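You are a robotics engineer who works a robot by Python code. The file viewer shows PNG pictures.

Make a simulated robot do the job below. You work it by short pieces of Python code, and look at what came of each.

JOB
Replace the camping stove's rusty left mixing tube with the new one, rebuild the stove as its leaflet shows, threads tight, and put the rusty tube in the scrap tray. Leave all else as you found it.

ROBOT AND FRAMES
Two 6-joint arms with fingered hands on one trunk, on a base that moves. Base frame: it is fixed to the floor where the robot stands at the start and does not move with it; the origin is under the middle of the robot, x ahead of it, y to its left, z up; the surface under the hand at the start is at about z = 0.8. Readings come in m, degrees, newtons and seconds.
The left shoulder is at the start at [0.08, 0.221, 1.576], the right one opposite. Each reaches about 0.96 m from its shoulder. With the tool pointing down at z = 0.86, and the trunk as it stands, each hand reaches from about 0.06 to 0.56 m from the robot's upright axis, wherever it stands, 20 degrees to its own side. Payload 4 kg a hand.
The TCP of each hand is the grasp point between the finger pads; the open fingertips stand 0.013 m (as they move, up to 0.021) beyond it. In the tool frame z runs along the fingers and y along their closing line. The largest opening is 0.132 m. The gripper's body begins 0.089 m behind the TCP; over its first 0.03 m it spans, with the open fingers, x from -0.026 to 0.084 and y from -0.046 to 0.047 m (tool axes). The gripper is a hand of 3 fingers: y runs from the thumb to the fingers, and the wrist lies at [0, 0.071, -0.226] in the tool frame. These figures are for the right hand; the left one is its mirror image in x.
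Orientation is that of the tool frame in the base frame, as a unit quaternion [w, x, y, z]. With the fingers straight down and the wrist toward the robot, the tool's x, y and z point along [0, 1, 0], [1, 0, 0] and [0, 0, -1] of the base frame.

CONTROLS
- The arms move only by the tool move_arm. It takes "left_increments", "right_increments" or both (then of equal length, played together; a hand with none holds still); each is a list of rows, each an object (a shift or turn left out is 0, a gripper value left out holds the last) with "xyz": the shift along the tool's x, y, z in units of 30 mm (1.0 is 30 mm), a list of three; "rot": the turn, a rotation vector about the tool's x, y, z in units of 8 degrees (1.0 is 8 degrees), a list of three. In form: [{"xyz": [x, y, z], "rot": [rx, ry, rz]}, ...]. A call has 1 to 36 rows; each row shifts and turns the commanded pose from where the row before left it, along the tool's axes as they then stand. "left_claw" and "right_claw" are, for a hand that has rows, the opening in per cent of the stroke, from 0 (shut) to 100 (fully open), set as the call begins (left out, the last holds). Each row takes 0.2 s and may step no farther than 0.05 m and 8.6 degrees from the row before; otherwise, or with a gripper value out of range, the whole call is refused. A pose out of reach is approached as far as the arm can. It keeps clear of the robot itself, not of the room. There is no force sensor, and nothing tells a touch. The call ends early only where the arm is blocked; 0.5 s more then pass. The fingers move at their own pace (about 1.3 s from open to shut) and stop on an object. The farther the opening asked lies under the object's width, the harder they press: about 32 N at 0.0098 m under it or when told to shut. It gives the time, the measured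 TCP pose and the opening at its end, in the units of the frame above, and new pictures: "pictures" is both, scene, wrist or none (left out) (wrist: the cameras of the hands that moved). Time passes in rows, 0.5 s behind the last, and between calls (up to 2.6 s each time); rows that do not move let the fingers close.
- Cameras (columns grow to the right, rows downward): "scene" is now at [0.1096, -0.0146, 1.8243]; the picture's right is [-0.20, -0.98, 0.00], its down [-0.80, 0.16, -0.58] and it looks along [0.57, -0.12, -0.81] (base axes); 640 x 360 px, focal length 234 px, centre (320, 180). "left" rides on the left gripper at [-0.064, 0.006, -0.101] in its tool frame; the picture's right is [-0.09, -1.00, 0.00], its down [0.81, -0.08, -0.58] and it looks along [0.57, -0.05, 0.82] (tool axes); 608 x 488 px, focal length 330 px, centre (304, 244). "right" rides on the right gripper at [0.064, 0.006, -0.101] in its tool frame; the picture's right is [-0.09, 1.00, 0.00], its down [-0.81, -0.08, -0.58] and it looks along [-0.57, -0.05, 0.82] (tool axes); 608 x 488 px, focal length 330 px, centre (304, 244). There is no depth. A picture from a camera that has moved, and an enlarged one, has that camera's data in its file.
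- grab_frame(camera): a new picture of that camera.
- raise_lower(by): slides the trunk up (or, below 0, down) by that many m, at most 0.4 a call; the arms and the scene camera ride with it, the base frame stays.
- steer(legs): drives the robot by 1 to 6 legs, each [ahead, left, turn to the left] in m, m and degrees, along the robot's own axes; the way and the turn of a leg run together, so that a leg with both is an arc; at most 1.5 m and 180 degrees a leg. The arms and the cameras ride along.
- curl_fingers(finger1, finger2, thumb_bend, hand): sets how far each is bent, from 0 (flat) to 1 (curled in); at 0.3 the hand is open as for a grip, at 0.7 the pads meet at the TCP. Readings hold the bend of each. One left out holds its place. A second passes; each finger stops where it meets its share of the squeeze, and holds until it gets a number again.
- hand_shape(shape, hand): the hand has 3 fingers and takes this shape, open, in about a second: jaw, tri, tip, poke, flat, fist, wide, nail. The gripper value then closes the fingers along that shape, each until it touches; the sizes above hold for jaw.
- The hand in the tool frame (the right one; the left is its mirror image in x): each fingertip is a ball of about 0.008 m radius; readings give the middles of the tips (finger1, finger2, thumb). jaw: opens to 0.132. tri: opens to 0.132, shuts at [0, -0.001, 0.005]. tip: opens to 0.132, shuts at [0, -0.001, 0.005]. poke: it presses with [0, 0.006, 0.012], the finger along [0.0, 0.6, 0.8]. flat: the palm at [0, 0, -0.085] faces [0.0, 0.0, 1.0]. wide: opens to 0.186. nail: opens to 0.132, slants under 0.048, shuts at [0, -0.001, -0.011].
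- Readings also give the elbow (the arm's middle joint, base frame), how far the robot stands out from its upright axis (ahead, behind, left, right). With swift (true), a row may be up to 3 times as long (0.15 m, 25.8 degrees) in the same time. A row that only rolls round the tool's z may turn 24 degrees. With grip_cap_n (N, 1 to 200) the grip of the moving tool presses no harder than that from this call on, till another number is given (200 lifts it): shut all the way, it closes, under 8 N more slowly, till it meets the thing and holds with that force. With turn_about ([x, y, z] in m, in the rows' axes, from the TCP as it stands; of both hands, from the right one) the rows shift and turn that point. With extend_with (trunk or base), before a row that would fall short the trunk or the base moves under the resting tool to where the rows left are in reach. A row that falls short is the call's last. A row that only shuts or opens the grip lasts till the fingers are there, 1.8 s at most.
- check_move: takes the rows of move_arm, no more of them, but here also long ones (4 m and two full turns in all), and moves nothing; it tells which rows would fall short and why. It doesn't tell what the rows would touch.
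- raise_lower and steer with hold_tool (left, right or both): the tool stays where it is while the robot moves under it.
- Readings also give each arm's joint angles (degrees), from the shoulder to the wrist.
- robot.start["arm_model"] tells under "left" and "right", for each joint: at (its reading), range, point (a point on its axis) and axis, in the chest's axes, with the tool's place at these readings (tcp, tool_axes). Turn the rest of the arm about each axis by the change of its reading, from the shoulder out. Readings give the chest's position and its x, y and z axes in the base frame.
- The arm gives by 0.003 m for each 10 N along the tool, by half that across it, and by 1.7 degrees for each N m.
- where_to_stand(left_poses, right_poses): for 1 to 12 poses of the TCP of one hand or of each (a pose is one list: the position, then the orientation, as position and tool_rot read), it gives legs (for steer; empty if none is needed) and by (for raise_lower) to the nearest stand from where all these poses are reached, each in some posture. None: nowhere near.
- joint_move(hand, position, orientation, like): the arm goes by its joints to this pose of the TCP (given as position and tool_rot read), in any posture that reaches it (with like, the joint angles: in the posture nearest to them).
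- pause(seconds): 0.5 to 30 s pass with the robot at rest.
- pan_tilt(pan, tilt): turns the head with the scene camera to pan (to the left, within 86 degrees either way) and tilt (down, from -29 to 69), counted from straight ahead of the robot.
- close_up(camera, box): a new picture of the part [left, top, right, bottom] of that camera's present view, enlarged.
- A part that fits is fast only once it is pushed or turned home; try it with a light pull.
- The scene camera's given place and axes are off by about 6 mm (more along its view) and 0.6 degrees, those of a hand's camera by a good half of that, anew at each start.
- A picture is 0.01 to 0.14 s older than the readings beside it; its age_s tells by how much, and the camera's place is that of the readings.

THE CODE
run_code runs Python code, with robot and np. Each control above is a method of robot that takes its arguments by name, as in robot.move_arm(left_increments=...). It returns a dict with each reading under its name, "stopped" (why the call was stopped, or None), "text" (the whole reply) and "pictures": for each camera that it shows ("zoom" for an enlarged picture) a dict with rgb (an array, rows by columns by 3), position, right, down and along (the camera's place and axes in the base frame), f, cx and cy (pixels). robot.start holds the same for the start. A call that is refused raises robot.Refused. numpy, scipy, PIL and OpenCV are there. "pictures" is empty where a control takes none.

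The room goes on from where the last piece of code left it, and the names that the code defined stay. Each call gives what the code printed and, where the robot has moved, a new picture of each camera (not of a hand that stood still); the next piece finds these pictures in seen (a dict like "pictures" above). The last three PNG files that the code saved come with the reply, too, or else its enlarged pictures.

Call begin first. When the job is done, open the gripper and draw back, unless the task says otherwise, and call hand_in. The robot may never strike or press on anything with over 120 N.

Request:
begin()

```text
The code runs in /workdir/runs/start0.
time_s: 0.0
left_position: [0.378, 0.5242, 0.9311]
left_tool_rot: [-0.001, 0.708, 0.706, 0.0]
left_opening: 0.1321
left_shape: jaw
left_bend: [0.3, 0.3, 0.3]
left_fingertips: [[-0.0129, 0.0734, 0.0053], [0.0128, 0.0741, 0.0052], [0.0003, -0.0741, 0.005]]
left_joint angles: [39.7, 15.6, 0.0, 69.6, -27.0, -115.2, -44.8]
left_elbow: [0.1844, 0.3095, 1.2257]
right_position: [0.5588, -0.3885, 0.9336]
right_tool_rot: [-0.001, 0.707, 0.707, -0.001]
right_opening: 0.1321
right_shape: jaw
right_bend: [0.3, 0.3, 0.3]
right_fingertips: [[0.0121, 0.074, 0.0051], [-0.012, 0.0745, 0.0049], [0.0, -0.075, 0.0045]]
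right_joint angles: [17.1, 37.2, 0.0, 35.0, -11.6, -110.5, -17.4]
right_elbow: [0.3264, -0.2972, 1.3014]
trunk travel left (down, up): [-0.828, 0.012]
robot x, y, heading: [0.0011, -0.0004, -0.5]
stands out: [0.691, 0.29, 0.581, 0.437]
chest position: [0.0041, 0.0016, 1.5756]
chest axes: [[1.0, 0.0, -0.0027], [0.0, 1.0, -0.0002], [0.0027, 0.0002, 1.0]]
head pan, tilt: [-11.4, 54.4]
at 0 s; pictures: scene, right, left
```

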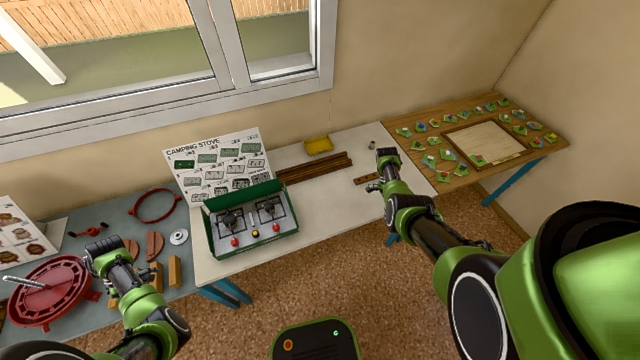

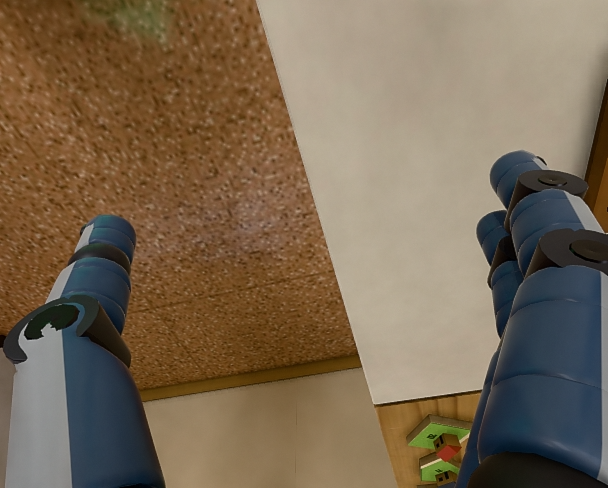

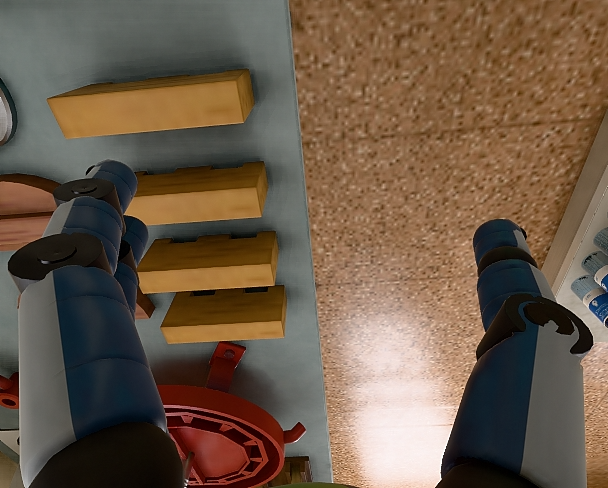

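```python
from PIL import Image
import json
print(robot.start.keys())
print({k:v for k,v in robot.start['pictures']['scene'].items() if k!='rgb'})
print(robot.start['arm_model'])
r=robot.close_up(camera='scene',box=[155,120,285,215]); Image.fromarray(r['pictures']['zoom']['rgb']).save('a.png')
print(r['pictures']['zoom']['rgb'].shape)
r=robot.close_up(camera='scene',box=[190,170,310,270]); Image.fromarray(r['pictures']['zoom']['rgb']).save('b.png')
r=robot.close_up(camera='scene',box=[270,115,410,215]); Image.fromarray(r['pictures']['zoom']['rgb']).save('c.png')
```

```text
dict_keys(['stopped', 'text', 'time_s', 'left_position', 'left_tool_rot', 'left_opening', 'left_shape', 'left_bend', 'left_fingertips', 'left_joint angles', 'left_elbow', 'right_position', 'right_tool_rot', 'right_opening', 'right_shape', 'right_bend', 'right_fingertips', 'right_joint angles', 'right_elbow', 'trunk travel left (down, up)', 'robot x, y, heading', 'stands out', 'chest position', 'chest axes', 'head pan, tilt', 'pictures', 'arm_model'])
{'position': array([ 0.1096, -0.0146,  1.8243]), 'right': array([-1.979e-01, -9.802e-01,  8.000e-04]), 'down': array([-0.7984,  0.1608, -0.5802]), 'along': array([ 0.5686, -0.1155, -0.8144]), 'f': 234.5, 'cx': 320.0, 'cy': 180.0, 'age_s': 0.035}
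{'left': {'at': [39.71, 15.6, 0.0, 69.62, -26.96, -115.24, -44.79], 'range': [[-107.0, 107.0], [-66.0, 124.0], [0.0, 0.0], [2.0, 147.0], [-164.0, 164.0], [-115.0, 115.0], [-172.0, 172.0]], 'point': [[0.0755, 0.2204, 0.104], [0.0757, 0.2204, 0.0004], [0.0993, 0.2398, -0.1079], [0.1824, 0.3083, -0.3503], [0.264, 0.376, -0.397], [0.4423, 0.524, -0.4158], [0.3976, 0.5241, -0.4697]], 'axis': [[-0.0027, -0.0002, 1.0], [0.6388, -0.7693, 0.0015], [0.0, 0.0, 0.0], [0.6388, -0.7693, 0.0015], [-0.7669, -0.6366, 0.0811], [0.5416, -0.7097, -0.4505], [0.6385, -0.0013, 0.7696]], 'slides': [False, False, False, False, False, False, False], 'tcp': [0.3729, 0.5243, -0.6418], 'tool_axes': [[0.001, 1.0, 0.0009], [1.0, -0.001, 0.0056], [0.0056, 0.0009, -1.0]]}, 'right': {'at': [17.09, 37.24, 0.0, 35.01, -11.61, -110.51, -17.39], 'range': [[-107.0, 107.0], [-66.0, 124.0], [0.0, 0.0], [2.0, 147.0], [-164.0, 164.0], [-115.0, 115.0], [-172.0, 172.0]], 'point': [[0.0755, -0.2212, 0.1039], [0.0757, -0.2212, 0.0003], [0.1411, -0.2412, -0.0891], [0.3223, -0.2967, -0.2746], [0.411, -0.324, -0.3439], [0.6229, -0.3891, -0.4142], [0.5782, -0.389, -0.468]], 'axis': [[0.0027, 0.0002, -1.0], [-0.2939, -0.9558, -0.001], [0.0, 0.0, 0.0], [-0.2939, -0.9558, -0.001], [0.9112, -0.2799, -0.3024], [-0.2298, -0.9544, 0.1908], [-0.6395, 0.0003, -0.7688]], 'slides': [False, False, False, False, False, False, False], 'tcp': [0.5532, -0.389, -0.6401], 'tool_axes': [[0.0001, 1.0, 0.0004], [1.0, -0.0001, 0.0043], [0.0043, 0.0004, -1.0]]}}
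(360, 640, 3)
at 0 s; pictures: a.png, b.png, c.png
```

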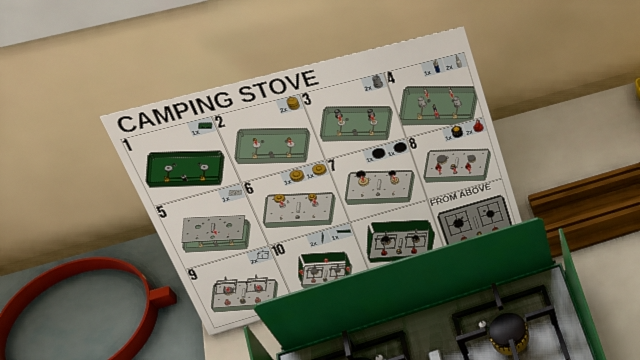

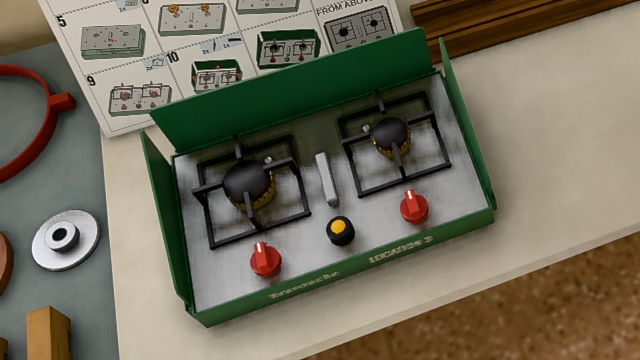

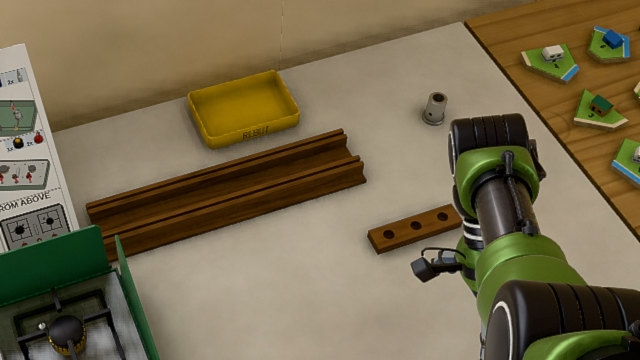

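```python
def zoom(cam,box,name,scale=1):
    r=robot.close_up(camera=cam,box=box); p=r['pictures']['zoom']
    im=Image.fromarray(p['rgb'])
    if scale!=1: im=im.resize((int(im.width*scale),int(im.height*scale)),Image.LANCZOS)
    im.save(name); return p
p=zoom('scene',[160,135,230,175],'a.png',2)
print({k:v for k,v in p.items() if k!='rgb'})
zoom('scene',[205,125,275,165],'b.png',2)
zoom('scene',[180,163,280,213],'c.png',2)
```

```text
{'position': array([ 0.1096, -0.0146,  1.8243]), 'right': array([-1.979e-01, -9.802e-01,  8.000e-04]), 'down': array([-0.7984,  0.1608, -0.5802]), 'along': array([ 0.5686, -0.1155, -0.8144]), 'f': 2110.8, 'cx': 1445.0, 'cy': 405.0, 'age_s': 0.035}
at 0 s; pictures: a.png, b.png, c.png
```

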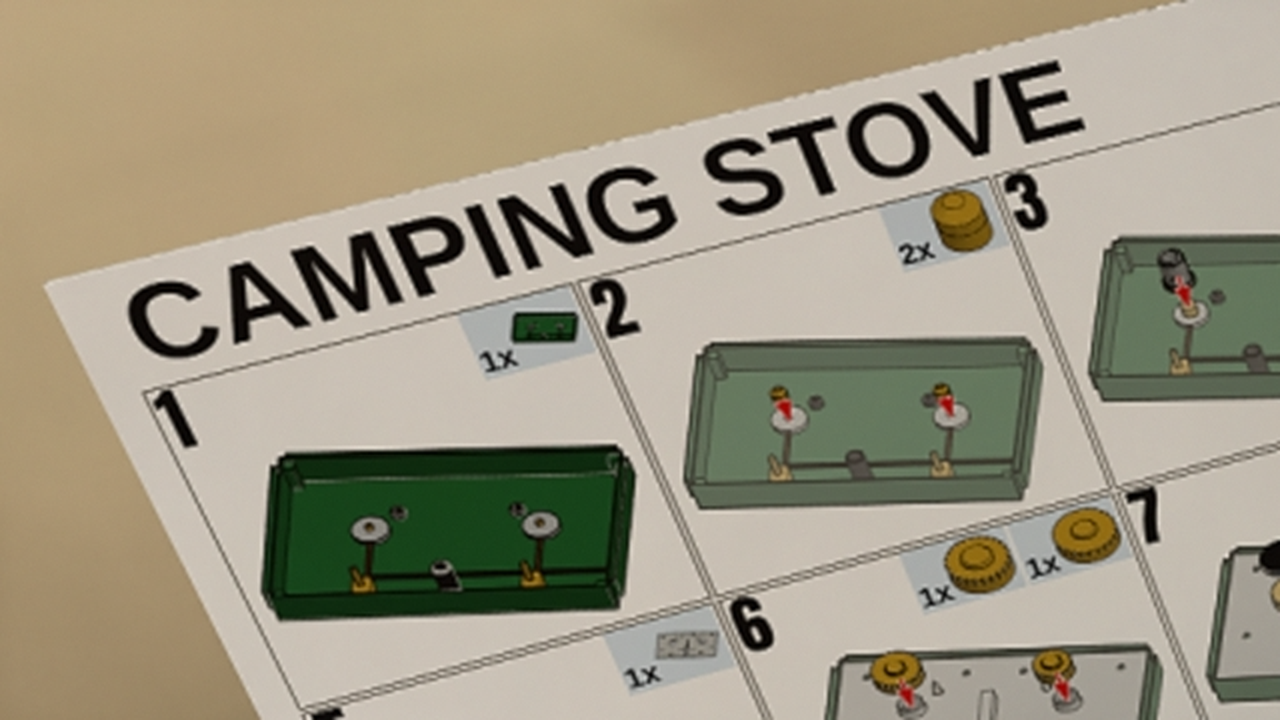

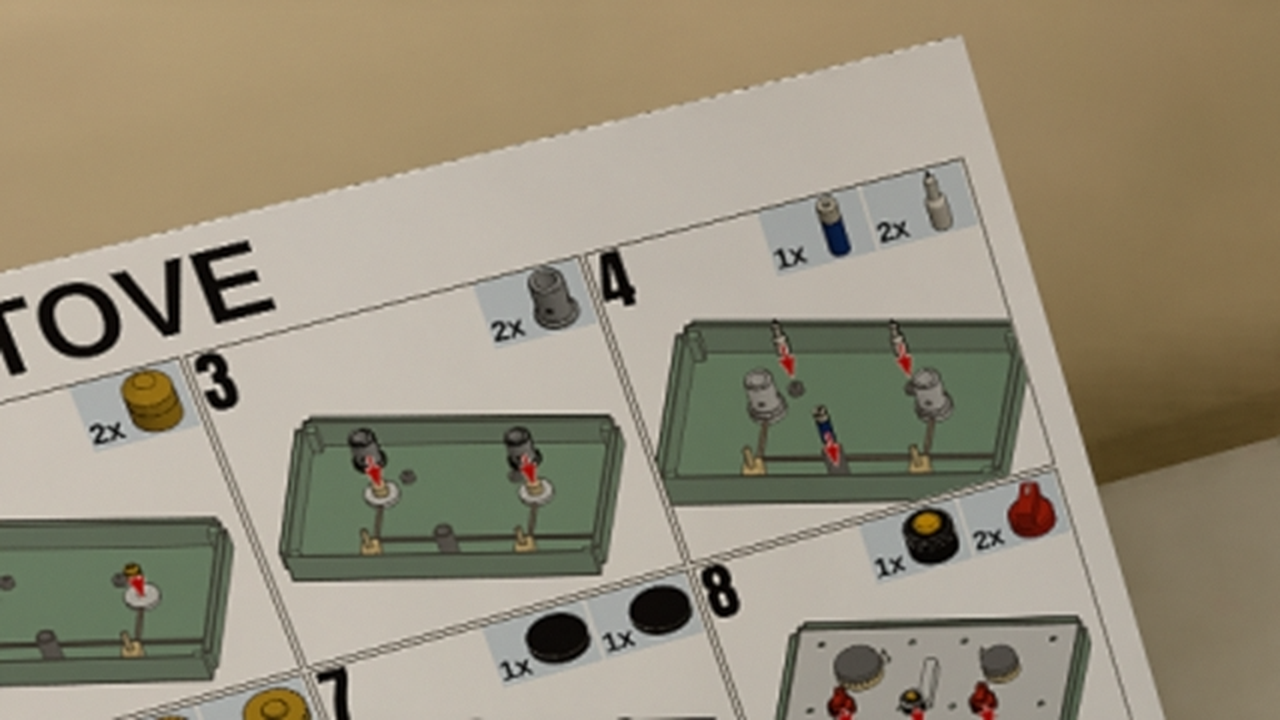

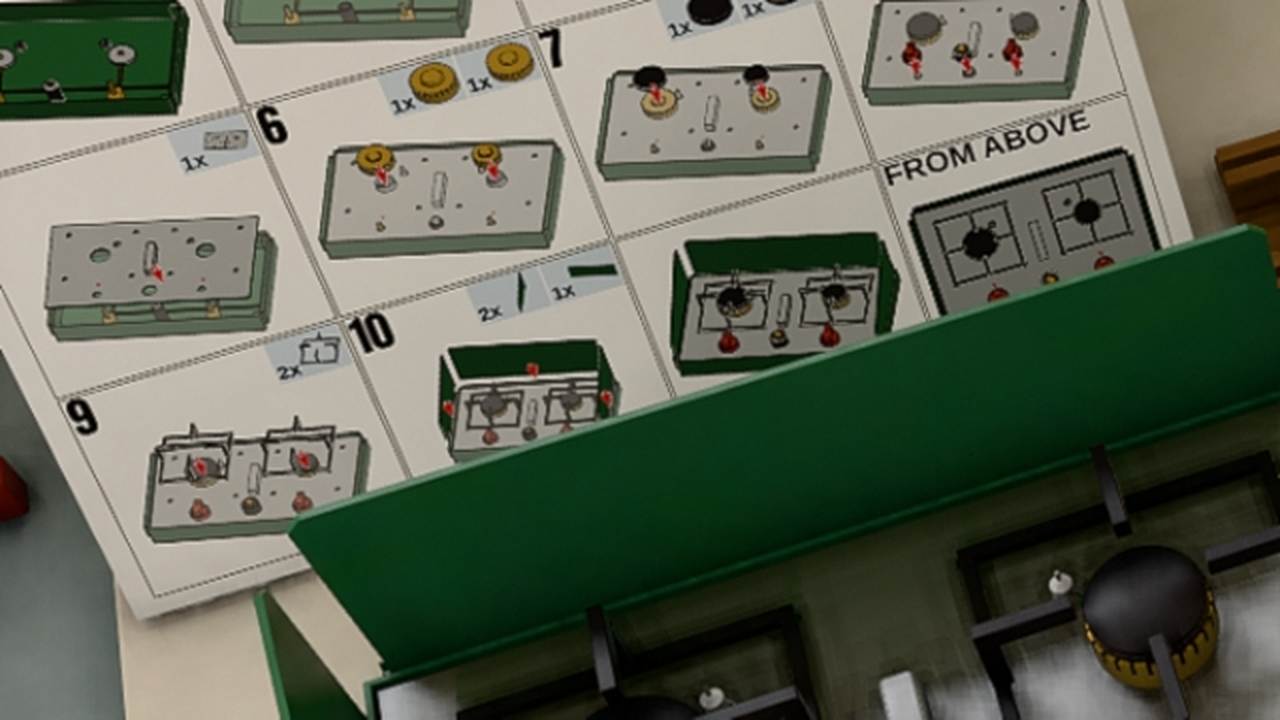

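```python
from scipy.spatial.transform import Rotation as Rot
import cv2
np.set_printoptions(precision=4,suppress=True,linewidth=160)
def ray(p,u,v):
    d=np.array(p['along'])+np.array(p['right'])*(u-p['cx'])/p['f']+np.array(p['down'])*(v-p['cy'])/p['f']
    return np.array(p['position']),d/np.linalg.norm(d)
def onz(p,u,v,z):
    o,d=ray(p,u,v); return o+d*(z-o[2])/d[2]
def proj(p,X):
    X=np.asarray(X,float)-np.array(p['position']); 
    z=X@np.array(p['along'])
    return np.stack([p['cx']+p['f']*(X@np.array(p['right']))/z,p['cy']+p['f']*(X@np.array(p['down']))/z],-1)
def tri(*obs):
    A=np.zeros((3,3));b=np.zeros(3);R=[]
    for p,u,v in obs:
        o,d=ray(p,u,v);M=np.eye(3)-np.outer(d,d);A+=M;b+=M@o;R.append((o,M))
    X=np.linalg.solve(A,b)
    return X,[round(float(np.linalg.norm(M@(X-o)))*1000,1) for o,M in R]
S0=robot.start['pictures']['scene']
for n,(u,v,z) in dict(tblFL=(196,287,.8),tblFR=(438,195,.8),tblBR=(381,121,.8),stoveFL=(218,261,.8),stoveFR=(298,231,.8),tray=(319,146,.8),newtube=(372,148,.8),blockL=(355,183,.8),blockR=(378,177,.8),railL=(277,180,.8),railR=(351,160,.8),leafBL=(190,208,.8),burnL=(229,219,.88),burnR=(268,206,.88)).items():
    print(n,onz(S0,u,v,z))
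print(robot.start['text'])
import inspect
print([m for m in dir(robot) if not m.startswith('_')])
```

```text
tblFL [0.4027 0.4372 0.8   ]
tblFR [ 0.6126 -0.7348  0.8   ]
tblBR [ 1.2102 -0.6445  0.8   ]
stoveFL [0.4919 0.3551 0.8   ]
stoveFR [ 0.5599 -0.0022  0.8   ]
tray [ 1.0707 -0.2034  0.8   ]
newtube [ 0.9926 -0.509   0.8   ]
blockL [ 0.7688 -0.3384  0.8   ]
blockR [ 0.7823 -0.4717  0.8   ]
railL [0.8703 0.0662 0.8   ]
railR [ 0.9273 -0.3612  0.8   ]
leafBL [0.785  0.5034 0.8   ]
burnL [0.6408 0.2876 0.88  ]
burnR [0.6725 0.114  0.88  ]
time_s: 0.0
left_position: [0.378, 0.5242, 0.9311]
left_tool_rot: [-0.001, 0.708, 0.706, 0.0]
left_opening: 0.1321
left_shape: jaw
left_bend: [0.3, 0.3, 0.3]
left_fingertips: [[-0.0129, 0.0734, 0.0053], [0.0128, 0.0741, 0.0052], [0.0003, -0.0741, 0.005]]
left_joint angles: [39.7, 15.6, 0.0, 69.6, -27.0, -115.2, -44.8]
left_elbow: [0.1844, 0.3095, 1.2257]
right_position: [0.5588, -0.3885, 0.9336]
right_tool_rot: [-0.001, 0.707, 0.707, -0.001]
right_opening: 0.1321
right_shape: jaw
right_bend: [0.3, 0.3, 0.3]
right_fingertips: [[0.0121, 0.074, 0.0051], [-0.012, 0.0745, 0.0049], [0.0, -0.075, 0.0045]]
right_joint angles: [17.1, 37.2, 0.0, 35.0, -11.6, -110.5, -17.4]
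right_elbow: [0.3264, -0.2972, 1.3014]
trunk travel left (down, up): [-0.828, 0.012]
robot x, y, heading: [0.0011, -0.0004, -0.5]
stands out: [0.691, 0.29, 0.581, 0.437]
chest position: [0.0041, 0.0016, 1.5756]
chest axes: [[1.0, 0.0, -0.0027], [0.0, 1.0, -0.0002], [0.0027, 0.0002, 1.0]]
head pan, tilt: [-11.4, 54.4]
['Refused', 'start']
at 0 s; pictures: none, as the robot has not moved
```

```python
from scipy.optimize import least_squares
AM=robot.start['arm_model']
def fk(h,q):
    m=AM[h]; R=np.eye(3); t=np.zeros(3); pts=[]
    for i in range(7):
        a=np.array(m['axis'][i]); p=np.array(m['point'][i])
        pts.append(R@p+t)
        if np.linalg.norm(a)<.5: continue
        Ri=Rot.from_rotvec(a/np.linalg.norm(a)*np.radians(q[i]-m['at'][i])).as_matrix()
        t=R@(p-Ri@p)+t; R=R@Ri
    return R@np.array(m['tcp'])+t, R@np.array(m['tool_axes']).T, pts
R0=np.array([[0,1,0],[1,0,0],[0,0,-1]],float).T
def Rz(d): return Rot.from_euler('z',d,degrees=True).as_matrix()
def Rx(d): return Rot.from_euler('x',d,degrees=True).as_matrix()
def Ry(d): return Rot.from_euler('y',d,degrees=True).as_matrix()
idx=[0,1,3,4,5,6]
def ik(h,p,R,q0=None):
    m=AM[h]; rg=np.array(m['range'])[idx]
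    q0=np.array(m['at'] if q0 is None else q0,float)
    def f(x):
        q=np.zeros(7);q[idx]=x
        P,RR,_=fk(h,q)
        return np.r_[(P-p)*100,Rot.from_matrix(RR@R.T).as_rotvec()*20]
    s=least_squares(f,np.clip(q0[idx],rg[:,0]+.1,rg[:,1]-.1),bounds=(rg[:,0],rg[:,1]),max_nfev=60)
    q=np.zeros(7);q[idx]=s.x
    return q,np.linalg.norm(s.fun)
import time
t=time.time()
for cz in (1.576,1.45,1.30):
  for (x,y) in ((0.5,0.2),(0.5,-0.2),(0.75,-0.4)):
    print('chest z',cz,'xy',x,y)
    for sgn in (1,-1):
        q=None
        for yaw in range(0,sgn*200,sgn*45):
            q,e=ik('right',np.array([x,y,0.88-cz]),Rz(yaw)@R0,q)
            print('   ',yaw,np.round(q[idx]),round(e,2))
print(time.time()-t)
```

```text
chest z 1.576 xy 0.5 0.2
    0 [-41.  47.  12.  25. -80.  32.] 5.66
    45 [-45.  47.  12.   0. -86.  -0.] 6.61
    90 [-49.  47.  12. -25. -80. -32.] 5.64
    135 [-51.  45.  12. -44. -64. -61.] 3.14
    180 [-50.  43.  12. -51. -39. -94.] 0.23
    0 [-41.  47.  12.  25. -80.  32.] 5.66
    -45 [-39.  45.  12.  44. -64.  61.] 3.17
    -90 [-40.  43.  12.  51. -39.  93.] 0.26
    -135 [-44.  48.   2.   8. -11. 172.] 1.03
    -180 [-50.  43.  12. 129.  39.  86.] 0.23
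chest z 1.576 xy 0.5 -0.2
    0 [  -2.   23.   49.    2. -112.    3.] 0.0
    45 [  -9.   19.   55.  -24. -107.  -37.] 0.0
    90 [-12.  11.  67. -39. -88. -73.] 0.0
    135 [ -11.    2.   78.  -38.  -61. -111.] 0.0
    180 [  -4.   -2.   83.   -6.  -40. -172.] 0.42
    0 [  -2.   23.   49.    2. -112.    3.] 0.0
    -45 [   3.   18.   56.   26. -105.   41.] 0.0
    -90 [  7.  10.  68.  40. -85.  77.] 0.0
    -135 [  4.   1.  79.  36. -57. 117.] 0.0
    -180 [  0.  -3.  83.   8. -40. 172.] 1.94
chest z 1.576 xy 0.75 -0.4
    0 [ 14.  49.  12.  -9. -77. -10.] 12.4
    45 [ 11.  48.  12. -33. -67. -41.] 10.89
    90 [ 10.  47.  12. -51. -48. -68.] 8.28
    135 [  12.   46.   12.  -53.  -23. -104.] 5.94
    180 [  16.   45.   12. -140.   15.  -51.] 5.52
    0 [ 14.  49.  12.  -9. -77. -10.] 12.4
    -45 [ 17.  49.  12.  18. -75.  21.] 12.08
    -90 [ 19.  48.  12.  40. -62.  50.] 10.08
    -135 [ 19.  46.  12.  54. -40.  78.] 7.38
    -180 [ 16.  45.  12.  40. -15. 129.] 5.52
chest z 1.45 xy 0.5 0.2
    0 [-40.  56.  12.  25. -98.  37.] 0.97
    45 [ -45.   57.   12.   -0. -104.   -0.] 2.04
    90 [-49.  56.  12. -25. -98. -37.] 0.95
    135 [-52.  39.  44. -40. -89. -81.] 0.0
    180 [ -50.   27.   64.  -32.  -67. -123.] 0.0
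    0 [-40.  56.  12.  25. -98.  37.] 0.97
    -45 [-38.  60.   2.  42. -76.  67.] 1.65
    -90 [-39.  59.   2.  43. -53. 105.] 4.97
    -135 [-44.  59.   2.   7. -34. 172.] 6.74
    -180 [-35.  55.   2.  32. -25. 172.] 14.47
chest z 1.45 xy 0.5 -0.2
    0 [  -2.   55.    2.    2. -113.    2.] 7.47
    45 [  -9.   55.    2.  -23. -109.  -33.] 8.36
    90 [-14.  53.   2. -40. -94. -66.] 10.99
    135 [ -14.   53.    2.  -43.  -73. -103.] 14.47
    180 [  -4.   54.    2.   -6.  -52. -172.] 16.68
    0 [  -2.   55.    2.    2. -113.    2.] 7.47
    -45 [   4.   54.    2.   26. -107.   38.] 8.6
    -90 [  8.  53.   2.  42. -92.  70.] 11.41
    -135 [  8.  53.   2.  41. -70. 109.] 14.88
    -180 [  0.  54.   2.   8. -52. 172.] 16.82
chest z 1.45 xy 0.75 -0.4
    0 [ 14.  58.  12.  -9. -93. -12.] 7.89
    45 [ 10.  58.  12. -32. -82. -47.] 6.15
    90 [ 10.  56.  12. -44. -62. -80.] 3.1
    135 [  12.   56.   12.  -35.  -38. -124.] 0.27
    180 [  12.   59.    2.  -16.  -21. -172.] 4.75
    0 [ 14.  58.  12.  -9. -93. -12.] 7.89
    -45 [ 17.  58.  12.  17. -91.  24.] 7.52
    -90 [ 20.  57.  12.  37. -76.  58.] 5.21
    -135 [ 20.  56.  12.  45. -54.  92.] 2.02
    -180 [ 17.  60.   2.  25. -26. 144.] 0.04
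chest z 1.3 xy 0.5 0.2
    0 [ -40.   72.    2.   26. -111.   42.] 2.56
    45 [ -45.   72.    2.   -0. -115.   -0.] 2.01
    90 [ -49.   72.    2.  -26. -111.  -42.] 2.59
    135 [-52.  72.   2. -40. -93. -79.] 5.59
    180 [ -51.   72.    2.  -35.  -71. -119.] 9.02
    0 [ -40.   72.    2.   26. -111.   42.] 2.56
    -45 [-38.  72.   2.  40. -93.  79.] 5.54
    -90 [-39.  72.   2.  35. -71. 119.] 8.98
    -135 [-43.  72.   2.   7. -58. 172.] 10.8
    -180 [-35.  70.   2.  23. -53. 172.] 18.82
chest z 1.3 xy 0.5 -0.2
    0 [  -3.   63.    2.    2. -115.    4.] 15.69
    45 [  -6.   65.    2.  -25. -115.  -48.] 14.6
    90 [ -12.   65.    2.  -41. -112.  -79.] 15.8
    135 [ -12.   66.    2.  -38.  -91. -117.] 19.26
    180 [  -5.   67.    2.   -6.  -76. -172.] 21.29
    0 [  -3.   63.    2.    2. -115.    4.] 15.69
    -45 [   1.   65.    2.   28. -115.   53.] 14.47
    -90 [   7.   65.    2.   42. -110.   84.] 16.22
    -135 [  6.  66.   2.  35. -88. 123.] 19.65
    -180 [  0.  67.   2.   7. -76. 172.] 21.48
chest z 1.3 xy 0.75 -0.4
    0 [  14.   70.   12.  -10. -111.  -15.] 4.49
    45 [ 10.  69.  12. -33. -99. -55.] 2.59
    90 [  9.  73.   2. -42. -74. -88.] 0.54
    135 [  11.   73.    2.  -28.  -52. -133.] 3.56
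    180 [  11.   73.    2.  -13.  -43. -172.] 7.43
    0 [  14.   70.   12.  -10. -111.  -15.] 4.49
    -45 [  18.   70.   12.   19. -108.   29.] 4.09
    -90 [ 20.  69.  12.  37. -93.  67.] 1.56
    -135 [ 20.  73.   2.  40. -66. 101.] 1.7
    -180 [ 17.  73.   2.  16. -46. 156.] 4.12
7.519622564315796
at 0 s; pictures: none, as the robot has not moved
```

```python
def ik2(h,p,R,q0=None):
    s=1 if h=='left' else -1
    az=np.degrees(np.arctan2(p[1]-s*0.221,p[0]-0.0755))
    yaw=np.degrees(np.arctan2(R[1,1],R[0,1])); rel=(yaw-az+180)%360-180
    g=[az*s,10,0,80,np.clip(s*rel*0.4,-40,40),-90,np.clip(s*rel*0.85,-170,170)]
    q,e=ik(h,p,R,g if q0 is None else q0)
    return q,e
print(ik2('left',np.array(AM['left']['tcp']),R0))
t=time.time()
for dz in (-0.72,-0.62,-0.52,-0.42):
    print('tcp-chest z',dz)
    for r in (0.25,0.35,0.45,0.55,0.65,0.75):
        s=''
        for yaw in (0,30,60,90,120,150,170):
            q,e=ik2('right',np.array([0.0755+r,-0.221,dz]),Rz(yaw)@R0)
            s+=' %4d:%s'%(yaw,('e%3d w%4d'%(q[3],q[5])) if e<.05 else '   ---    ')
        print('  r',r,s)
print(time.time()-t)
```

```text
(array([  39.6906,   15.7141,    0.    ,   69.2624,  -27.0636, -115.    ,  -44.7783]), np.float64(0.16366621733152165))
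tcp-chest z -0.72
  r 0.25     0:   ---       30:e 83 w-113   60:e 86 w-103   90:e 90 w -88  120:e 94 w -68  150:e 97 w -46  170:e 98 w -33
  r 0.35     0:e 63 w-113   30:e 65 w-110   60:e 70 w-101   90:e 76 w -86  120:e 82 w -67  150:e 86 w -46  170:e 88 w -37
  r 0.45     0:e 22 w -98   30:e 30 w -98   60:e 42 w -93   90:e 54 w -81  120:e 64 w -63  150:e 70 w -45  170:e 72 w -36
  r 0.55     0:   ---       30:   ---       60:   ---       90:   ---      120:e 25 w -52  150:e 42 w -37  170:e 46 w -29
  r 0.65     0:   ---       30:   ---       60:   ---       90:   ---      120:   ---      150:   ---      170:   ---    
  r 0.75     0:   ---       30:   ---       60:   ---       90:   ---      120:   ---      150:   ---      170:   ---    
tcp-chest z -0.62
  r 0.25     0:   ---       30:   ---       60:   ---       90:e110 w-101  120:e114 w -81  150:e117 w -59  170:e118 w -48
  r 0.35     0:   ---       30:   ---       60:   ---       90:e 97 w -99  120:e102 w -80  150:e106 w -61  170:e107 w -53
  r 0.45     0:   ---       30:   ---       60:e 70 w-111   90:e 78 w -96  120:e 86 w -77  150:e 91 w -60  170:e 93 w -54
  r 0.55     0:   ---       30:   ---       60:e 33 w -98   90:e 50 w -87  120:e 63 w -71  150:e 70 w -56  170:e 73 w -49
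  r 0.65     0:   ---       30:   ---       60:   ---       90:   ---      120:   ---      150:e 32 w -42  170:e 38 w -37
  r 0.75     0:   ---       30:   ---       60:   ---       90:   ---      120:   ---      150:   ---      170:   ---    
tcp-chest z -0.52
  r 0.25     0:   ---       30:   ---       60:   ---       90:e126 w-114  120:e130 w -94  150:e133 w -74  170:e135 w -65
  r 0.35     0:   ---       30:   ---       60:   ---       90:e112 w-112  120:e118 w -93  150:e122 w -77  170:e123 w -70
  r 0.45     0:   ---       30:   ---       60:   ---       90:e 94 w-108  120:e101 w -91  150:e106 w -76  170:e108 w -70
  r 0.55     0:   ---       30:   ---       60:   ---       90:e 71 w-101  120:e 80 w -85  150:e 87 w -71  170:e 89 w -66
  r 0.65     0:   ---       30:   ---       60:   ---       90:e 24 w -85  120:e 48 w -74  150:e 59 w -62  170:e 63 w -57
  r 0.75     0:   ---       30:   ---       60:   ---       90:   ---      120:   ---      150:   ---      170:   ---    
tcp-chest z -0.42
  r 0.25     0:   ---       30:   ---       60:   ---       90:   ---      120:e143 w-109  150:   ---      170:   ---    
  r 0.35     0:   ---       30:   ---       60:   ---       90:   ---      120:e129 w-107  150:e134 w -94  170:e135 w -88
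  r 0.45     0:   ---       30:   ---       60:   ---       90:   ---      120:e112 w-104  150:e117 w -91  170:e119 w -87
  r 0.55     0:   ---       30:   ---       60:   ---       90:e 83 w-112  120:e 91 w -97  150:e 98 w -85  170:e100 w -81
  r 0.65     0:   ---       30:   ---       60:e 27 w-110   90:e 50 w-101  120:e 64 w -87  150:e 73 w -76  170:e 76 w -72
  r 0.75     0:   ---       30:   ---       60:   ---       90:   ---      120:   ---      150:e 25 w -54  170:e 34 w -52
12.239381551742554
at 0 s; pictures: none, as the robot has not moved
```

```python
ST=dict(robot.start)
def upd(r):
    for k,v in r.items():
        if k not in('pictures','text'): ST[k]=v
    if r.get('stopped'): print('STOPPED:',r['stopped'])
    return r
def q2R(q): return Rot.from_quat([q[1],q[2],q[3],q[0]]).as_matrix()
def R2q(R):
    q=Rot.from_matrix(R).as_quat(); return [float(q[3]),float(q[0]),float(q[1]),float(q[2])]
def pose(h): return np.array(ST[h+'_position'],float),q2R(ST[h+'_tool_rot'])
def mkrows(p,R,wps,step=0.03,astep=7.5):
    rows=[]
    for (p1,R1) in wps:
        p1=np.asarray(p1,float); rv=Rot.from_matrix(R.T@R1).as_rotvec()
        n=max(1,int(np.ceil(max(np.linalg.norm(p1-p)/step,np.degrees(np.linalg.norm(rv))/astep)-1e-6)))
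        dp=(p1-p)/n; dR=Rot.from_rotvec(rv/n).as_matrix()
        for i in range(n):
            rows.append({'xyz':[float(x) for x in R.T@dp/0.03],'rot':[float(x) for x in np.degrees(rv/n)/8]})
            R=R@dR
        p=p1;R=R1
    return rows
def play(h,rows,claw=None,**kw):
    r=None
    for i in range(0,len(rows),36):
        a={h+'_increments':rows[i:i+36]}
        if claw is not None and i==0: a[h+'_claw']=float(claw)
        r=upd(robot.move_arm(**a,**kw))
        if r.get('stopped'): break
    return r
def yawof(R): return np.degrees(np.arctan2(R[1,1],R[0,1]))
def show(h):
    p,R=pose(h); print(h,p,'yaw %.1f'%yawof(R),'z',R[:,2],'open',ST[h+'_opening'],'q',ST[h+'_joint angles'])
def go0(h,p1=None,R1=None,step=0.03,astep=7.5,claw=None,**kw):
    p,R=pose(h)
    p1=p if p1 is None else np.asarray(p1,float); R1=R if R1 is None else R1
    r=play(h,mkrows(p,R,[(p1,R1)],step,astep),claw,**kw)
    p,R=pose(h); print(h,'err mm',(p-p1)*1000,'deg',np.degrees(Rot.from_matrix(R@R1.T).as_rotvec()))
    return r
print('base front',onz(S0,315,320,0.25),onz(S0,315,320,0.35),onz(S0,272,335,0.3),onz(S0,357,325,0.3))
print('legs',onz(S0,248,301,0),onz(S0,238,305,0),onz(S0,389,243,0))
r=go0('right',[0.50,-0.39,0.96],Rz(100)@R0); show('right')
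r=go0('right',[0.45,-0.35,1.05]); show('right')
r=go0('left',[0.378,0.524,0.96],Rz(-80)@R0); show('left')
r=go0('left',[0.38,0.524,1.05]); show('left')
print(r['text'])
```

```text
base front [ 0.24   -0.0127  0.25  ] [ 0.2317 -0.0128  0.35  ] [0.2131 0.2289 0.3   ] [ 0.1664 -0.2365  0.3   ]
legs [0.4656 0.425  0.    ] [0.454  0.4934 0.    ] [ 0.666 -0.693  0.   ]
right err mm [-2.  -0.2  0.4] deg [ 0.01   -0.1142 -0.13  ]
right [ 0.498  -0.3902  0.9604] yaw 99.9 z [ 0.002   0.0002 -1.    ] open 0.1321 q [14.0, 5.2, 0.0, 88.0, -36.9, -77.3, -110.7]
right err mm [-0.1 -1.  -2.3] deg [0. 0. 0.]
right [ 0.4499 -0.351   1.0477] yaw 99.9 z [ 0.002   0.0002 -1.    ] open 0.1321 q [9.8, -2.4, 0.0, 111.4, -37.1, -92.4, -116.9]
left err mm [-2.  -0.5  0.7] deg [ 0.1342 -0.2184 -0.0158]
left [0.376  0.5235 0.9607] yaw -80.0 z [ 0.0038  0.0023 -1.    ] open 0.1321 q [37.1, 0.3, 0.0, 93.7, -36.1, -75.8, -113.6]
left err mm [-0.5 -0.4 -0.8] deg [ 0.01   -0.1142 -0.0001]
left [0.3795 0.5236 1.0492] yaw -80.0 z [ 0.0058  0.0025 -1.    ] open 0.1321 q [37.0, 1.9, 0.0, 106.7, -34.9, -87.9, -122.2]
time_s: 10.6
left_position: [0.3795, 0.5236, 1.0492]
left_tool_rot: [-0.001, 0.996, 0.087, 0.003]
left_opening: 0.1321
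left_shape: jaw
left_bend: [0.3, 0.3, 0.3]
left_fingertips: [[-0.0129, 0.0734, 0.0053], [0.0128, 0.0741, 0.0052], [0.0003, -0.0741, 0.005]]
left_joint angles: [37.0, 1.9, 0.0, 106.7, -34.9, -87.9, -122.2]
left_elbow: [0.1184, 0.2514, 1.2034]
right_position: [0.4499, -0.3512, 1.0475]
right_tool_rot: [0.001, -0.086, 0.996, 0.0]
right_opening: 0.1321
right_shape: jaw
right_bend: [0.3, 0.3, 0.3]
right_fingertips: [[0.0121, 0.074, 0.0051], [-0.012, 0.0745, 0.0049], [0.0, -0.075, 0.0045]]
right_joint angles: [9.8, -2.3, 0.0, 111.3, -37.1, -92.4, -116.9]
right_elbow: [0.1027, -0.226, 1.2017]
left joints allow a turn about the tool's z of: [40.0, -40.0]
trunk travel left (down, up): [-0.828, 0.012]
robot x, y, heading: [0.0011, -0.0004, -0.5]
stands out: [0.494, 0.29, 0.612, 0.437]
chest position: [0.0025, 0.0012, 1.5759]
chest axes: [[1.0, 0.0, -0.0017], [0.0, 1.0, -0.0004], [0.0017, 0.0004, 1.0]]
head pan, tilt: [-11.4, 54.4]
at 11 s; pictures: scene, right, left
```

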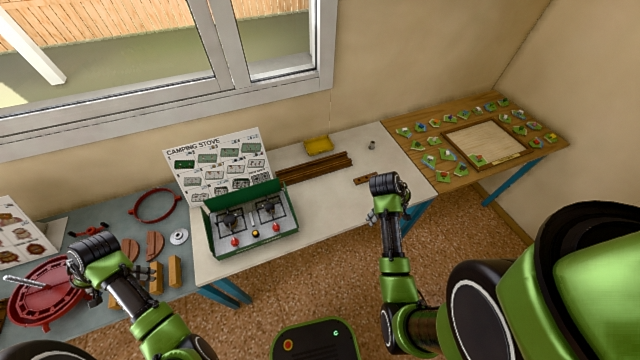

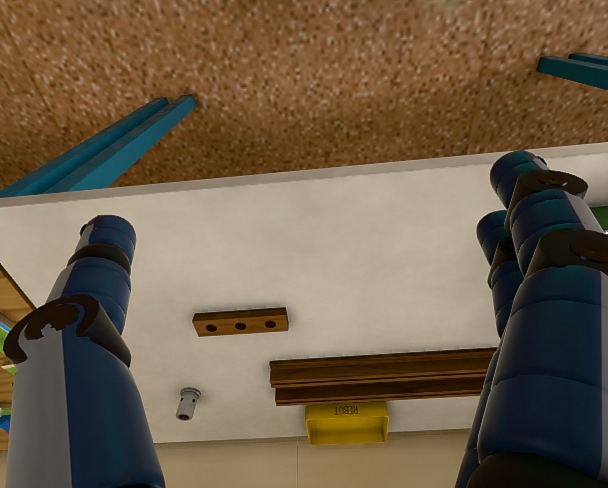

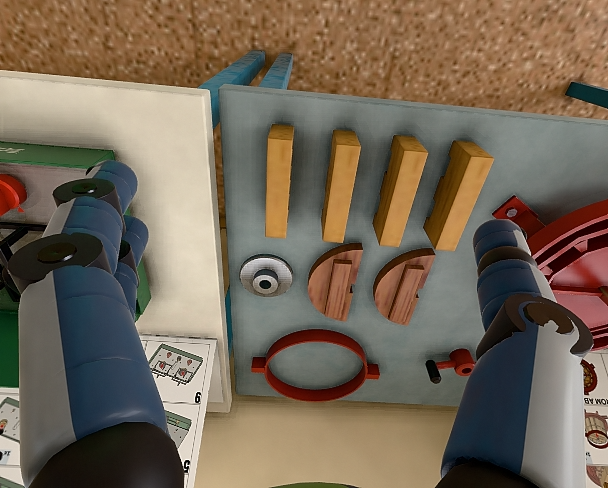

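```python
P1={k:dict(v) for k,v in seen.items()}
print(tri((P1['left'],211,90),(S0,196,287)))
print(tri((P1['right'],184,417),(S0,372.3,142.5)))
a=onz(P1['right'],0,207,.8);b=onz(P1['right'],607,154,.8);c=onz(P1['left'],0,76,.8);d=onz(P1['left'],205,95,.8);print(a,b,c,d)
print(np.degrees(np.arctan2(-(d-a)[0],(d-a)[1])))
def flip(p):
    q=dict(p); H,W=p['rgb'].shape[:2]
    q['rgb']=p['rgb'][::-1,::-1].copy(); q['right']=-np.array(p['right']); q['down']=-np.array(p['down']); q['cx']=W-1-p['cx']; q['cy']=H-1-p['cy']; return q
TH=10.2
def T(u,v,z): return Rz(TH)@np.array([u,v,z],float)
def W(p): return Rz(-TH)@np.asarray(p,float)
def drive(u,v,hd=None):
    hd=TH if hd is None else hd
    c=np.array(ST['chest position']); ax=np.array(ST['chest axes'][0]); h0=np.degrees(np.arctan2(ax[1],ax[0]))
    x,y,_=ST['robot x, y, heading']
    d=Rz(-h0)@(T(u,v,0)-np.array([x,y,0]))
    legs=[[float(d[0]),float(d[1]),0.0]]
    if abs(hd-h0)>1.0: legs.append([0.0,0.0,float(hd-h0)])
    r=upd(robot.steer(legs=legs))
    x,y,h=ST['robot x, y, heading']; print('base at',W([x,y,0]),h,'chest',W(ST['chest position']),ST['chest axes'][0]); return r
r=drive(0.17,0.12)
r=upd(robot.pan_tilt(pan=0,tilt=60))
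show('left');show('right')
```

```text
(array([0.4021, 0.4371, 0.8001]), [0.6, 0.6])
(array([ 1.0077, -0.5176,  0.8338]), [8.0, 8.0])
[ 0.6037 -0.7034  0.8   ] [ 0.4819 -0.0157  0.8   ] [0.4422 0.2425 0.8   ] [0.4077 0.432  0.8   ]
9.795257901404234
base at [0.1722 0.1241 0.    ] 10.5 chest [0.172  0.1203 1.5762] [0.9841, 0.1776, -0.0009]
left [0.4266 0.7343 1.0498] yaw -69.9 z [ 0.0036  0.0027 -1.    ] open 0.1321 q [37.0, 2.0, 0.0, 106.7, -34.9, -87.9, -122.2]
right [ 0.6496 -0.1145  1.0489] yaw 110.1 z [ 0.0036  0.0027 -1.    ] open 0.1321 q [9.8, -2.3, 0.0, 111.3, -37.1, -92.4, -116.9]
at 14 s; pictures: scene, right, left
```

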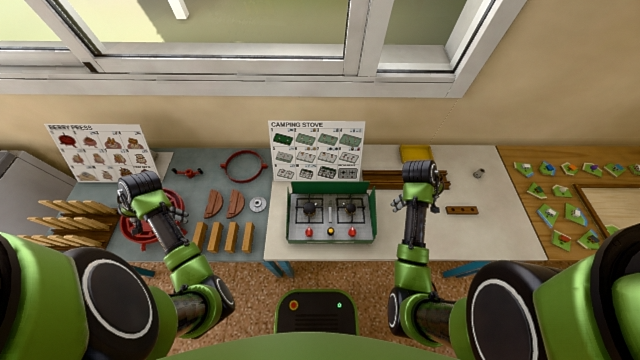

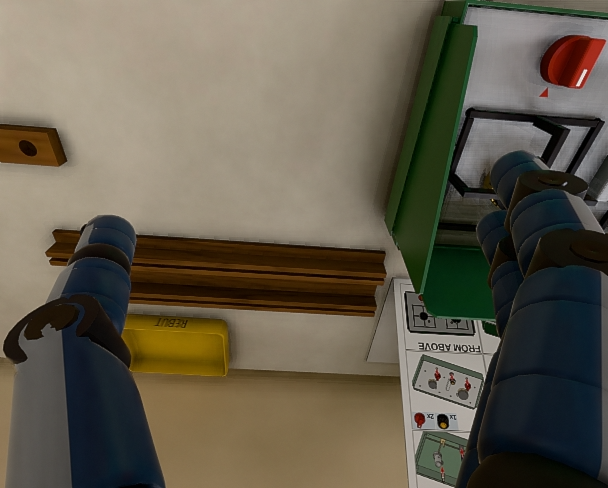

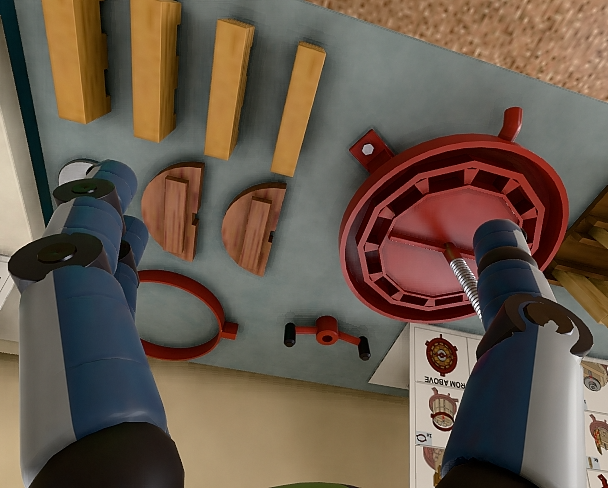

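```python
S1=dict(seen['scene'])
Z1=zoom('scene',[277,180,385,248],'a.png',2.2)
zoom('scene',[268,120,370,185],'b.png',2.2)
zoom('right',[370,0,608,190],'c.png',1.6)
print(Z1['rgb'].shape)
```

```text
(360, 640, 3)
at 14 s; pictures: a.png, b.png, c.png
```

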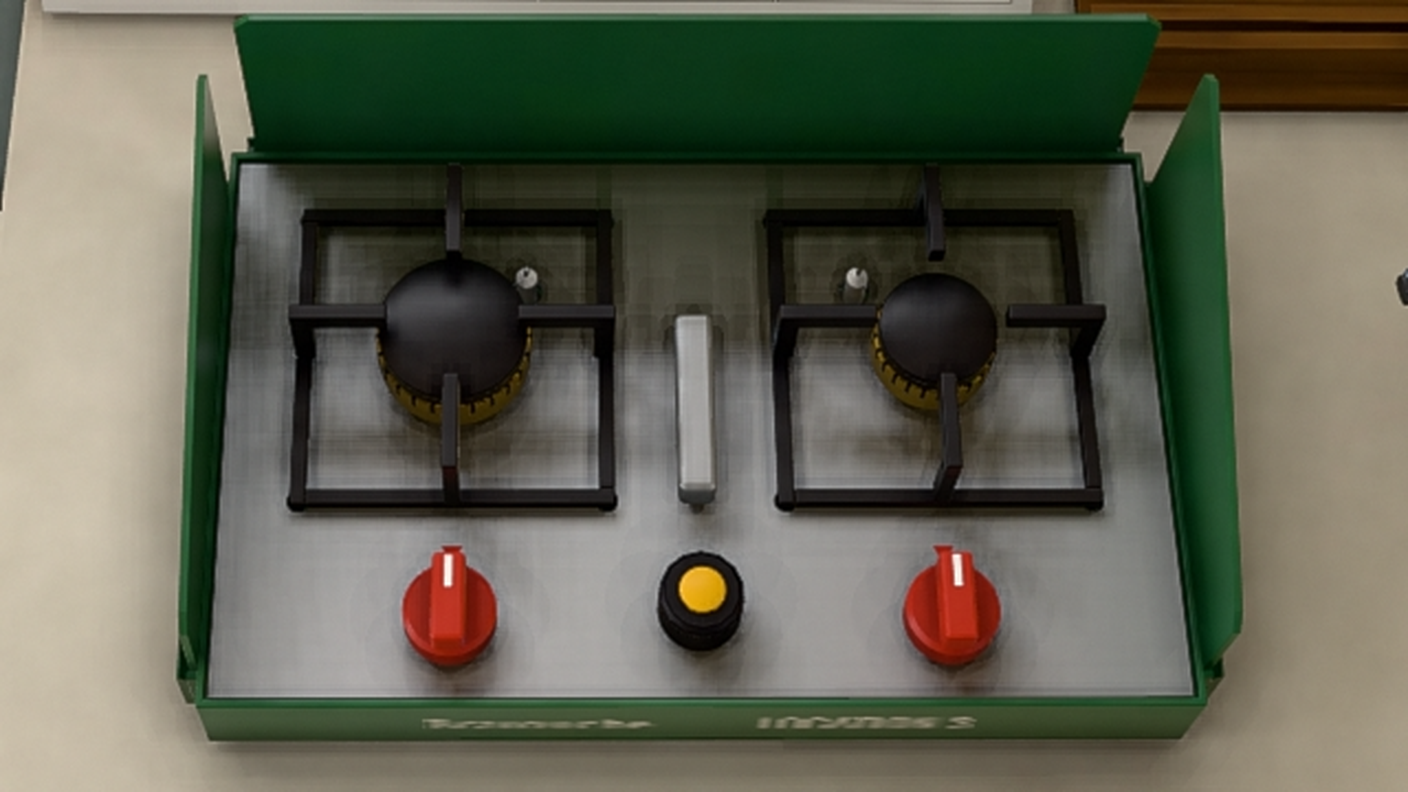

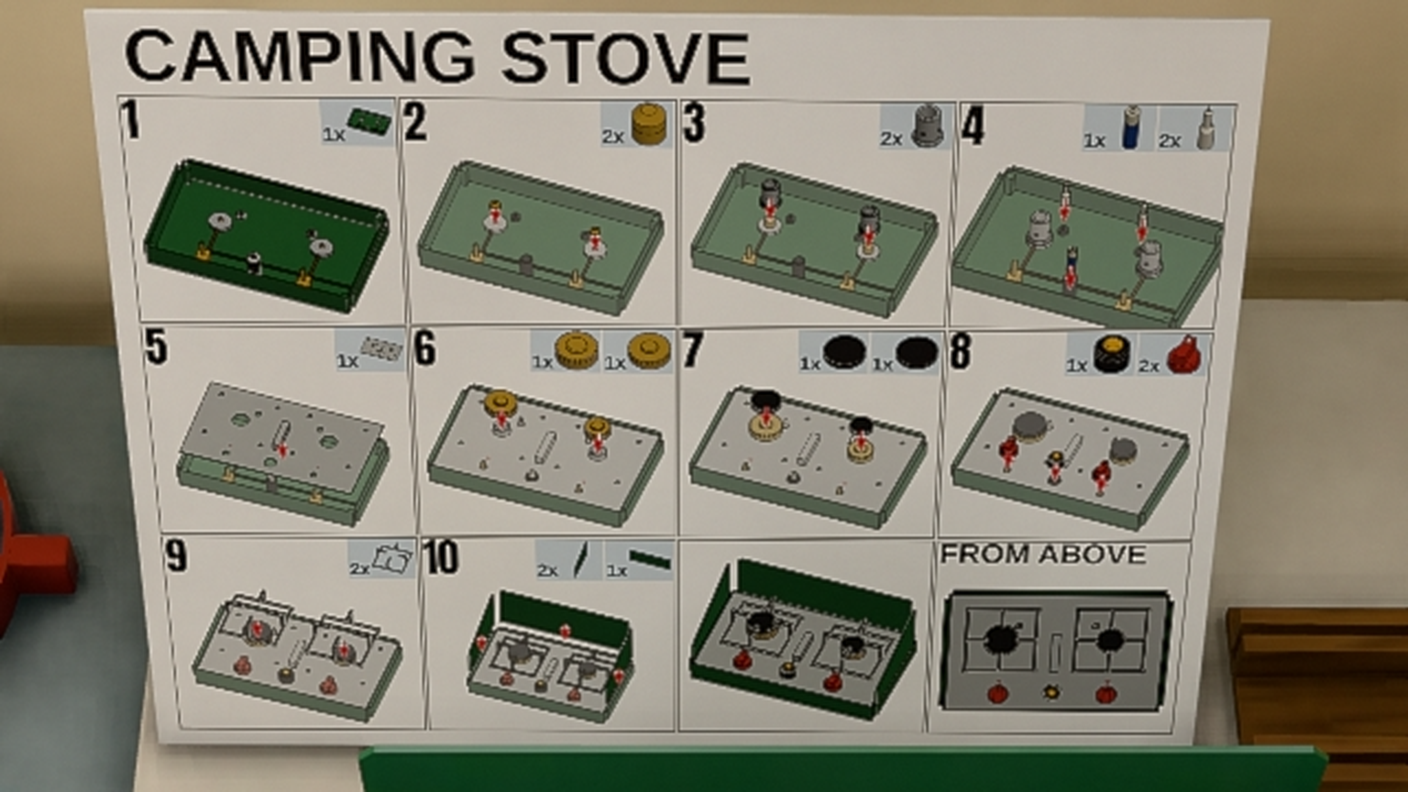

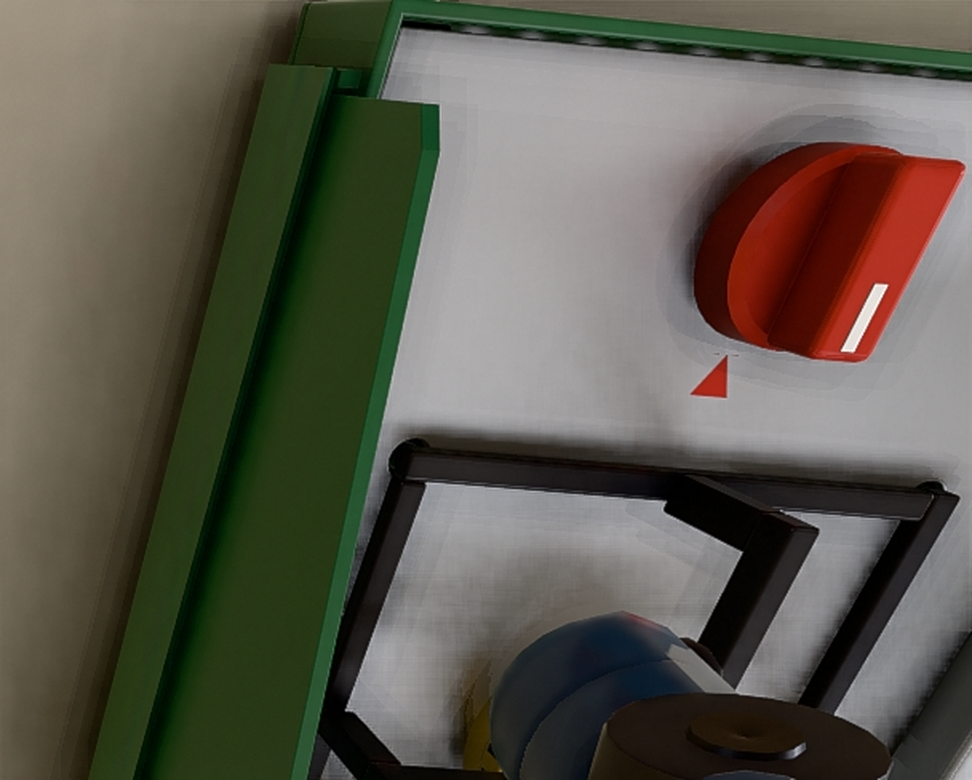

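```python
RT=Rz(-TH)
def tpose(h):
    p,R=pose(h); return RT@p,RT@R
def ori(yaw,pitch=0,roll=0):
    # table-frame tool orientation; pitch about table v axis, roll about table u axis
    return Ry(pitch)@Rx(roll)@Rz(yaw)@R0
def tshow(h):
    p,R=tpose(h); print(h,p,'yaw %.2f'%yawof(R),'z',R[:,2],'open',ST[h+'_opening'],'q',ST[h+'_joint angles'])
def chest():
    return RT@np.array(ST['chest position']), RT@np.array(ST['chest axes']).T
def feas(h,p,R,q0=None):
    c,A=chest(); q,e=ik2(h,A.T@(np.asarray(p)-c),A.T@R,q0); return np.round(q[idx]),round(float(e),2)
def go(h,p=None,R=None,step=0.03,astep=7.5,claw=None,via=(),fix=0,quiet=False,**kw):
    p0,Rr=tpose(h)
    p1=p0 if p is None else np.asarray(p,float); R1=Rr if R is None else R
    wps=[(np.asarray(a,float),(R1 if b is None else b)) for a,b in via]+[(p1,R1)]
    r=play(h,mkrows(p0,Rr,wps,step,astep),claw,**kw)
    for i in range(fix):
        p0,Rr=tpose(h)
        e=np.linalg.norm(p0-p1); ea=np.degrees(Rot.from_matrix(Rr@R1.T).magnitude())
        if (e<0.0003 and ea<0.2) or e>0.01 or r.get('stopped'): break
        r=play(h,mkrows(p0,Rr,[(p1,R1)],step,astep),None,**kw)
    p0,Rr=tpose(h)
    if not quiet: print(h,'at',p0,'err mm',np.round((p0-p1)*1000,1),'deg',np.round(np.degrees(Rot.from_matrix(Rr@R1.T).as_rotvec()),2),'open',ST[h+'_opening'])
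    return r
def tpic(p,cam=None):
    q=dict(p)
    for k in('position','right','down','along'): q[k]=RT@np.array(p[k])
    q['cam']=cam
    if cam in('left','right'): q['hp'],q['hR']=tpose(cam)
    return q
PICS={}
def snap(cam,name=None,box=None,fl=None,scale=1.0,save=True):
    if box is None: p=robot.grab_frame(camera=cam)['pictures'][cam]
    else: p=robot.close_up(camera=cam,box=[int(round(b)) for b in box])['pictures']['zoom']
    q=tpic(p,cam)
    if fl is None: fl=(q['right'][1]>0.3)
    if fl: q=flip(q)
    q['fl']=bool(fl)
    if scale!=1:
        H,Wd=q['rgb'].shape[:2]; q['rgb']=cv2.resize(q['rgb'],(int(round(Wd*scale)),int(round(H*scale))),interpolation=cv2.INTER_CUBIC)
        q['f']*=scale; q['cx']=(q['cx']+.5)*scale-.5; q['cy']=(q['cy']+.5)*scale-.5
    if name:
        PICS[name]=q
        if save: Image.fromarray(q['rgb']).save(name+'.png')
    return q
for p in ([0.62,0.0,1.03],[0.62,0.08,1.03],[0.62,0.17,1.03]):
    print([feas('right',p,ori(y)) for y in (90,110,130)], [feas('left',p,ori(y)) for y in (-90,-110,-130)])
s=tpic(S1); z=tpic(Z1); s0=tpic(S0)
print('shield top L',tri((z,240/2.2,17/2.2),(s0,203.5,201)))
print('shield top R',tri((z,1155/2.2,17/2.2),(s0,278,178)))
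```

```text
[(array([ -24.,    4.,  101.,  -41., -115.,  -81.]), 0.67), (array([ -25.,    1.,  104.,  -42., -105.,  -96.]), 0.0), (array([ -25.,   -3.,  108.,  -38.,  -93., -111.]), 0.0)] [(array([ -47.,   27.,   66.,  -30., -115.,  -54.]), 3.25), (array([ -50.,   25.,   72.,  -38., -114.,  -71.]), 0.0), (array([ -51.,   21.,   78.,  -41., -104.,  -88.]), 0.0)]
[(array([ -33.,    7.,   95.,  -38., -115.,  -72.]), 2.41), (array([ -35.,    7.,   97.,  -41., -111.,  -88.]), 0.0), (array([ -35.,    3.,  102.,  -40.,  -99., -103.]), 0.0)] [(array([ -41.,   15.,   84.,  -34., -115.,  -63.]), 3.47), (array([ -44.,   15.,   86.,  -40., -114.,  -79.]), 0.0), (array([ -44.,   12.,   91.,  -41., -103.,  -95.]), 0.0)]
[(array([ -41.,   15.,   84.,  -34., -115.,  -62.]), 3.5), (array([ -44.,   16.,   85.,  -40., -114.,  -79.]), 0.0), (array([ -45.,   12.,   91.,  -41., -103.,  -95.]), 0.0)] [(array([ -33.,    7.,   96.,  -38., -115.,  -73.]), 2.34), (array([ -35.,    7.,   98.,  -42., -110.,  -88.]), 0.0), (array([ -35.,    3.,  102.,  -40.,  -98., -104.]), 0.0)]
shield top L (array([0.7635, 0.2441, 0.9502]), [1.9, 1.9])
shield top R (array([ 0.7584, -0.087 ,  0.9584]), [1.1, 1.1])
at 14 s; pictures: none, as the robot has not moved
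```

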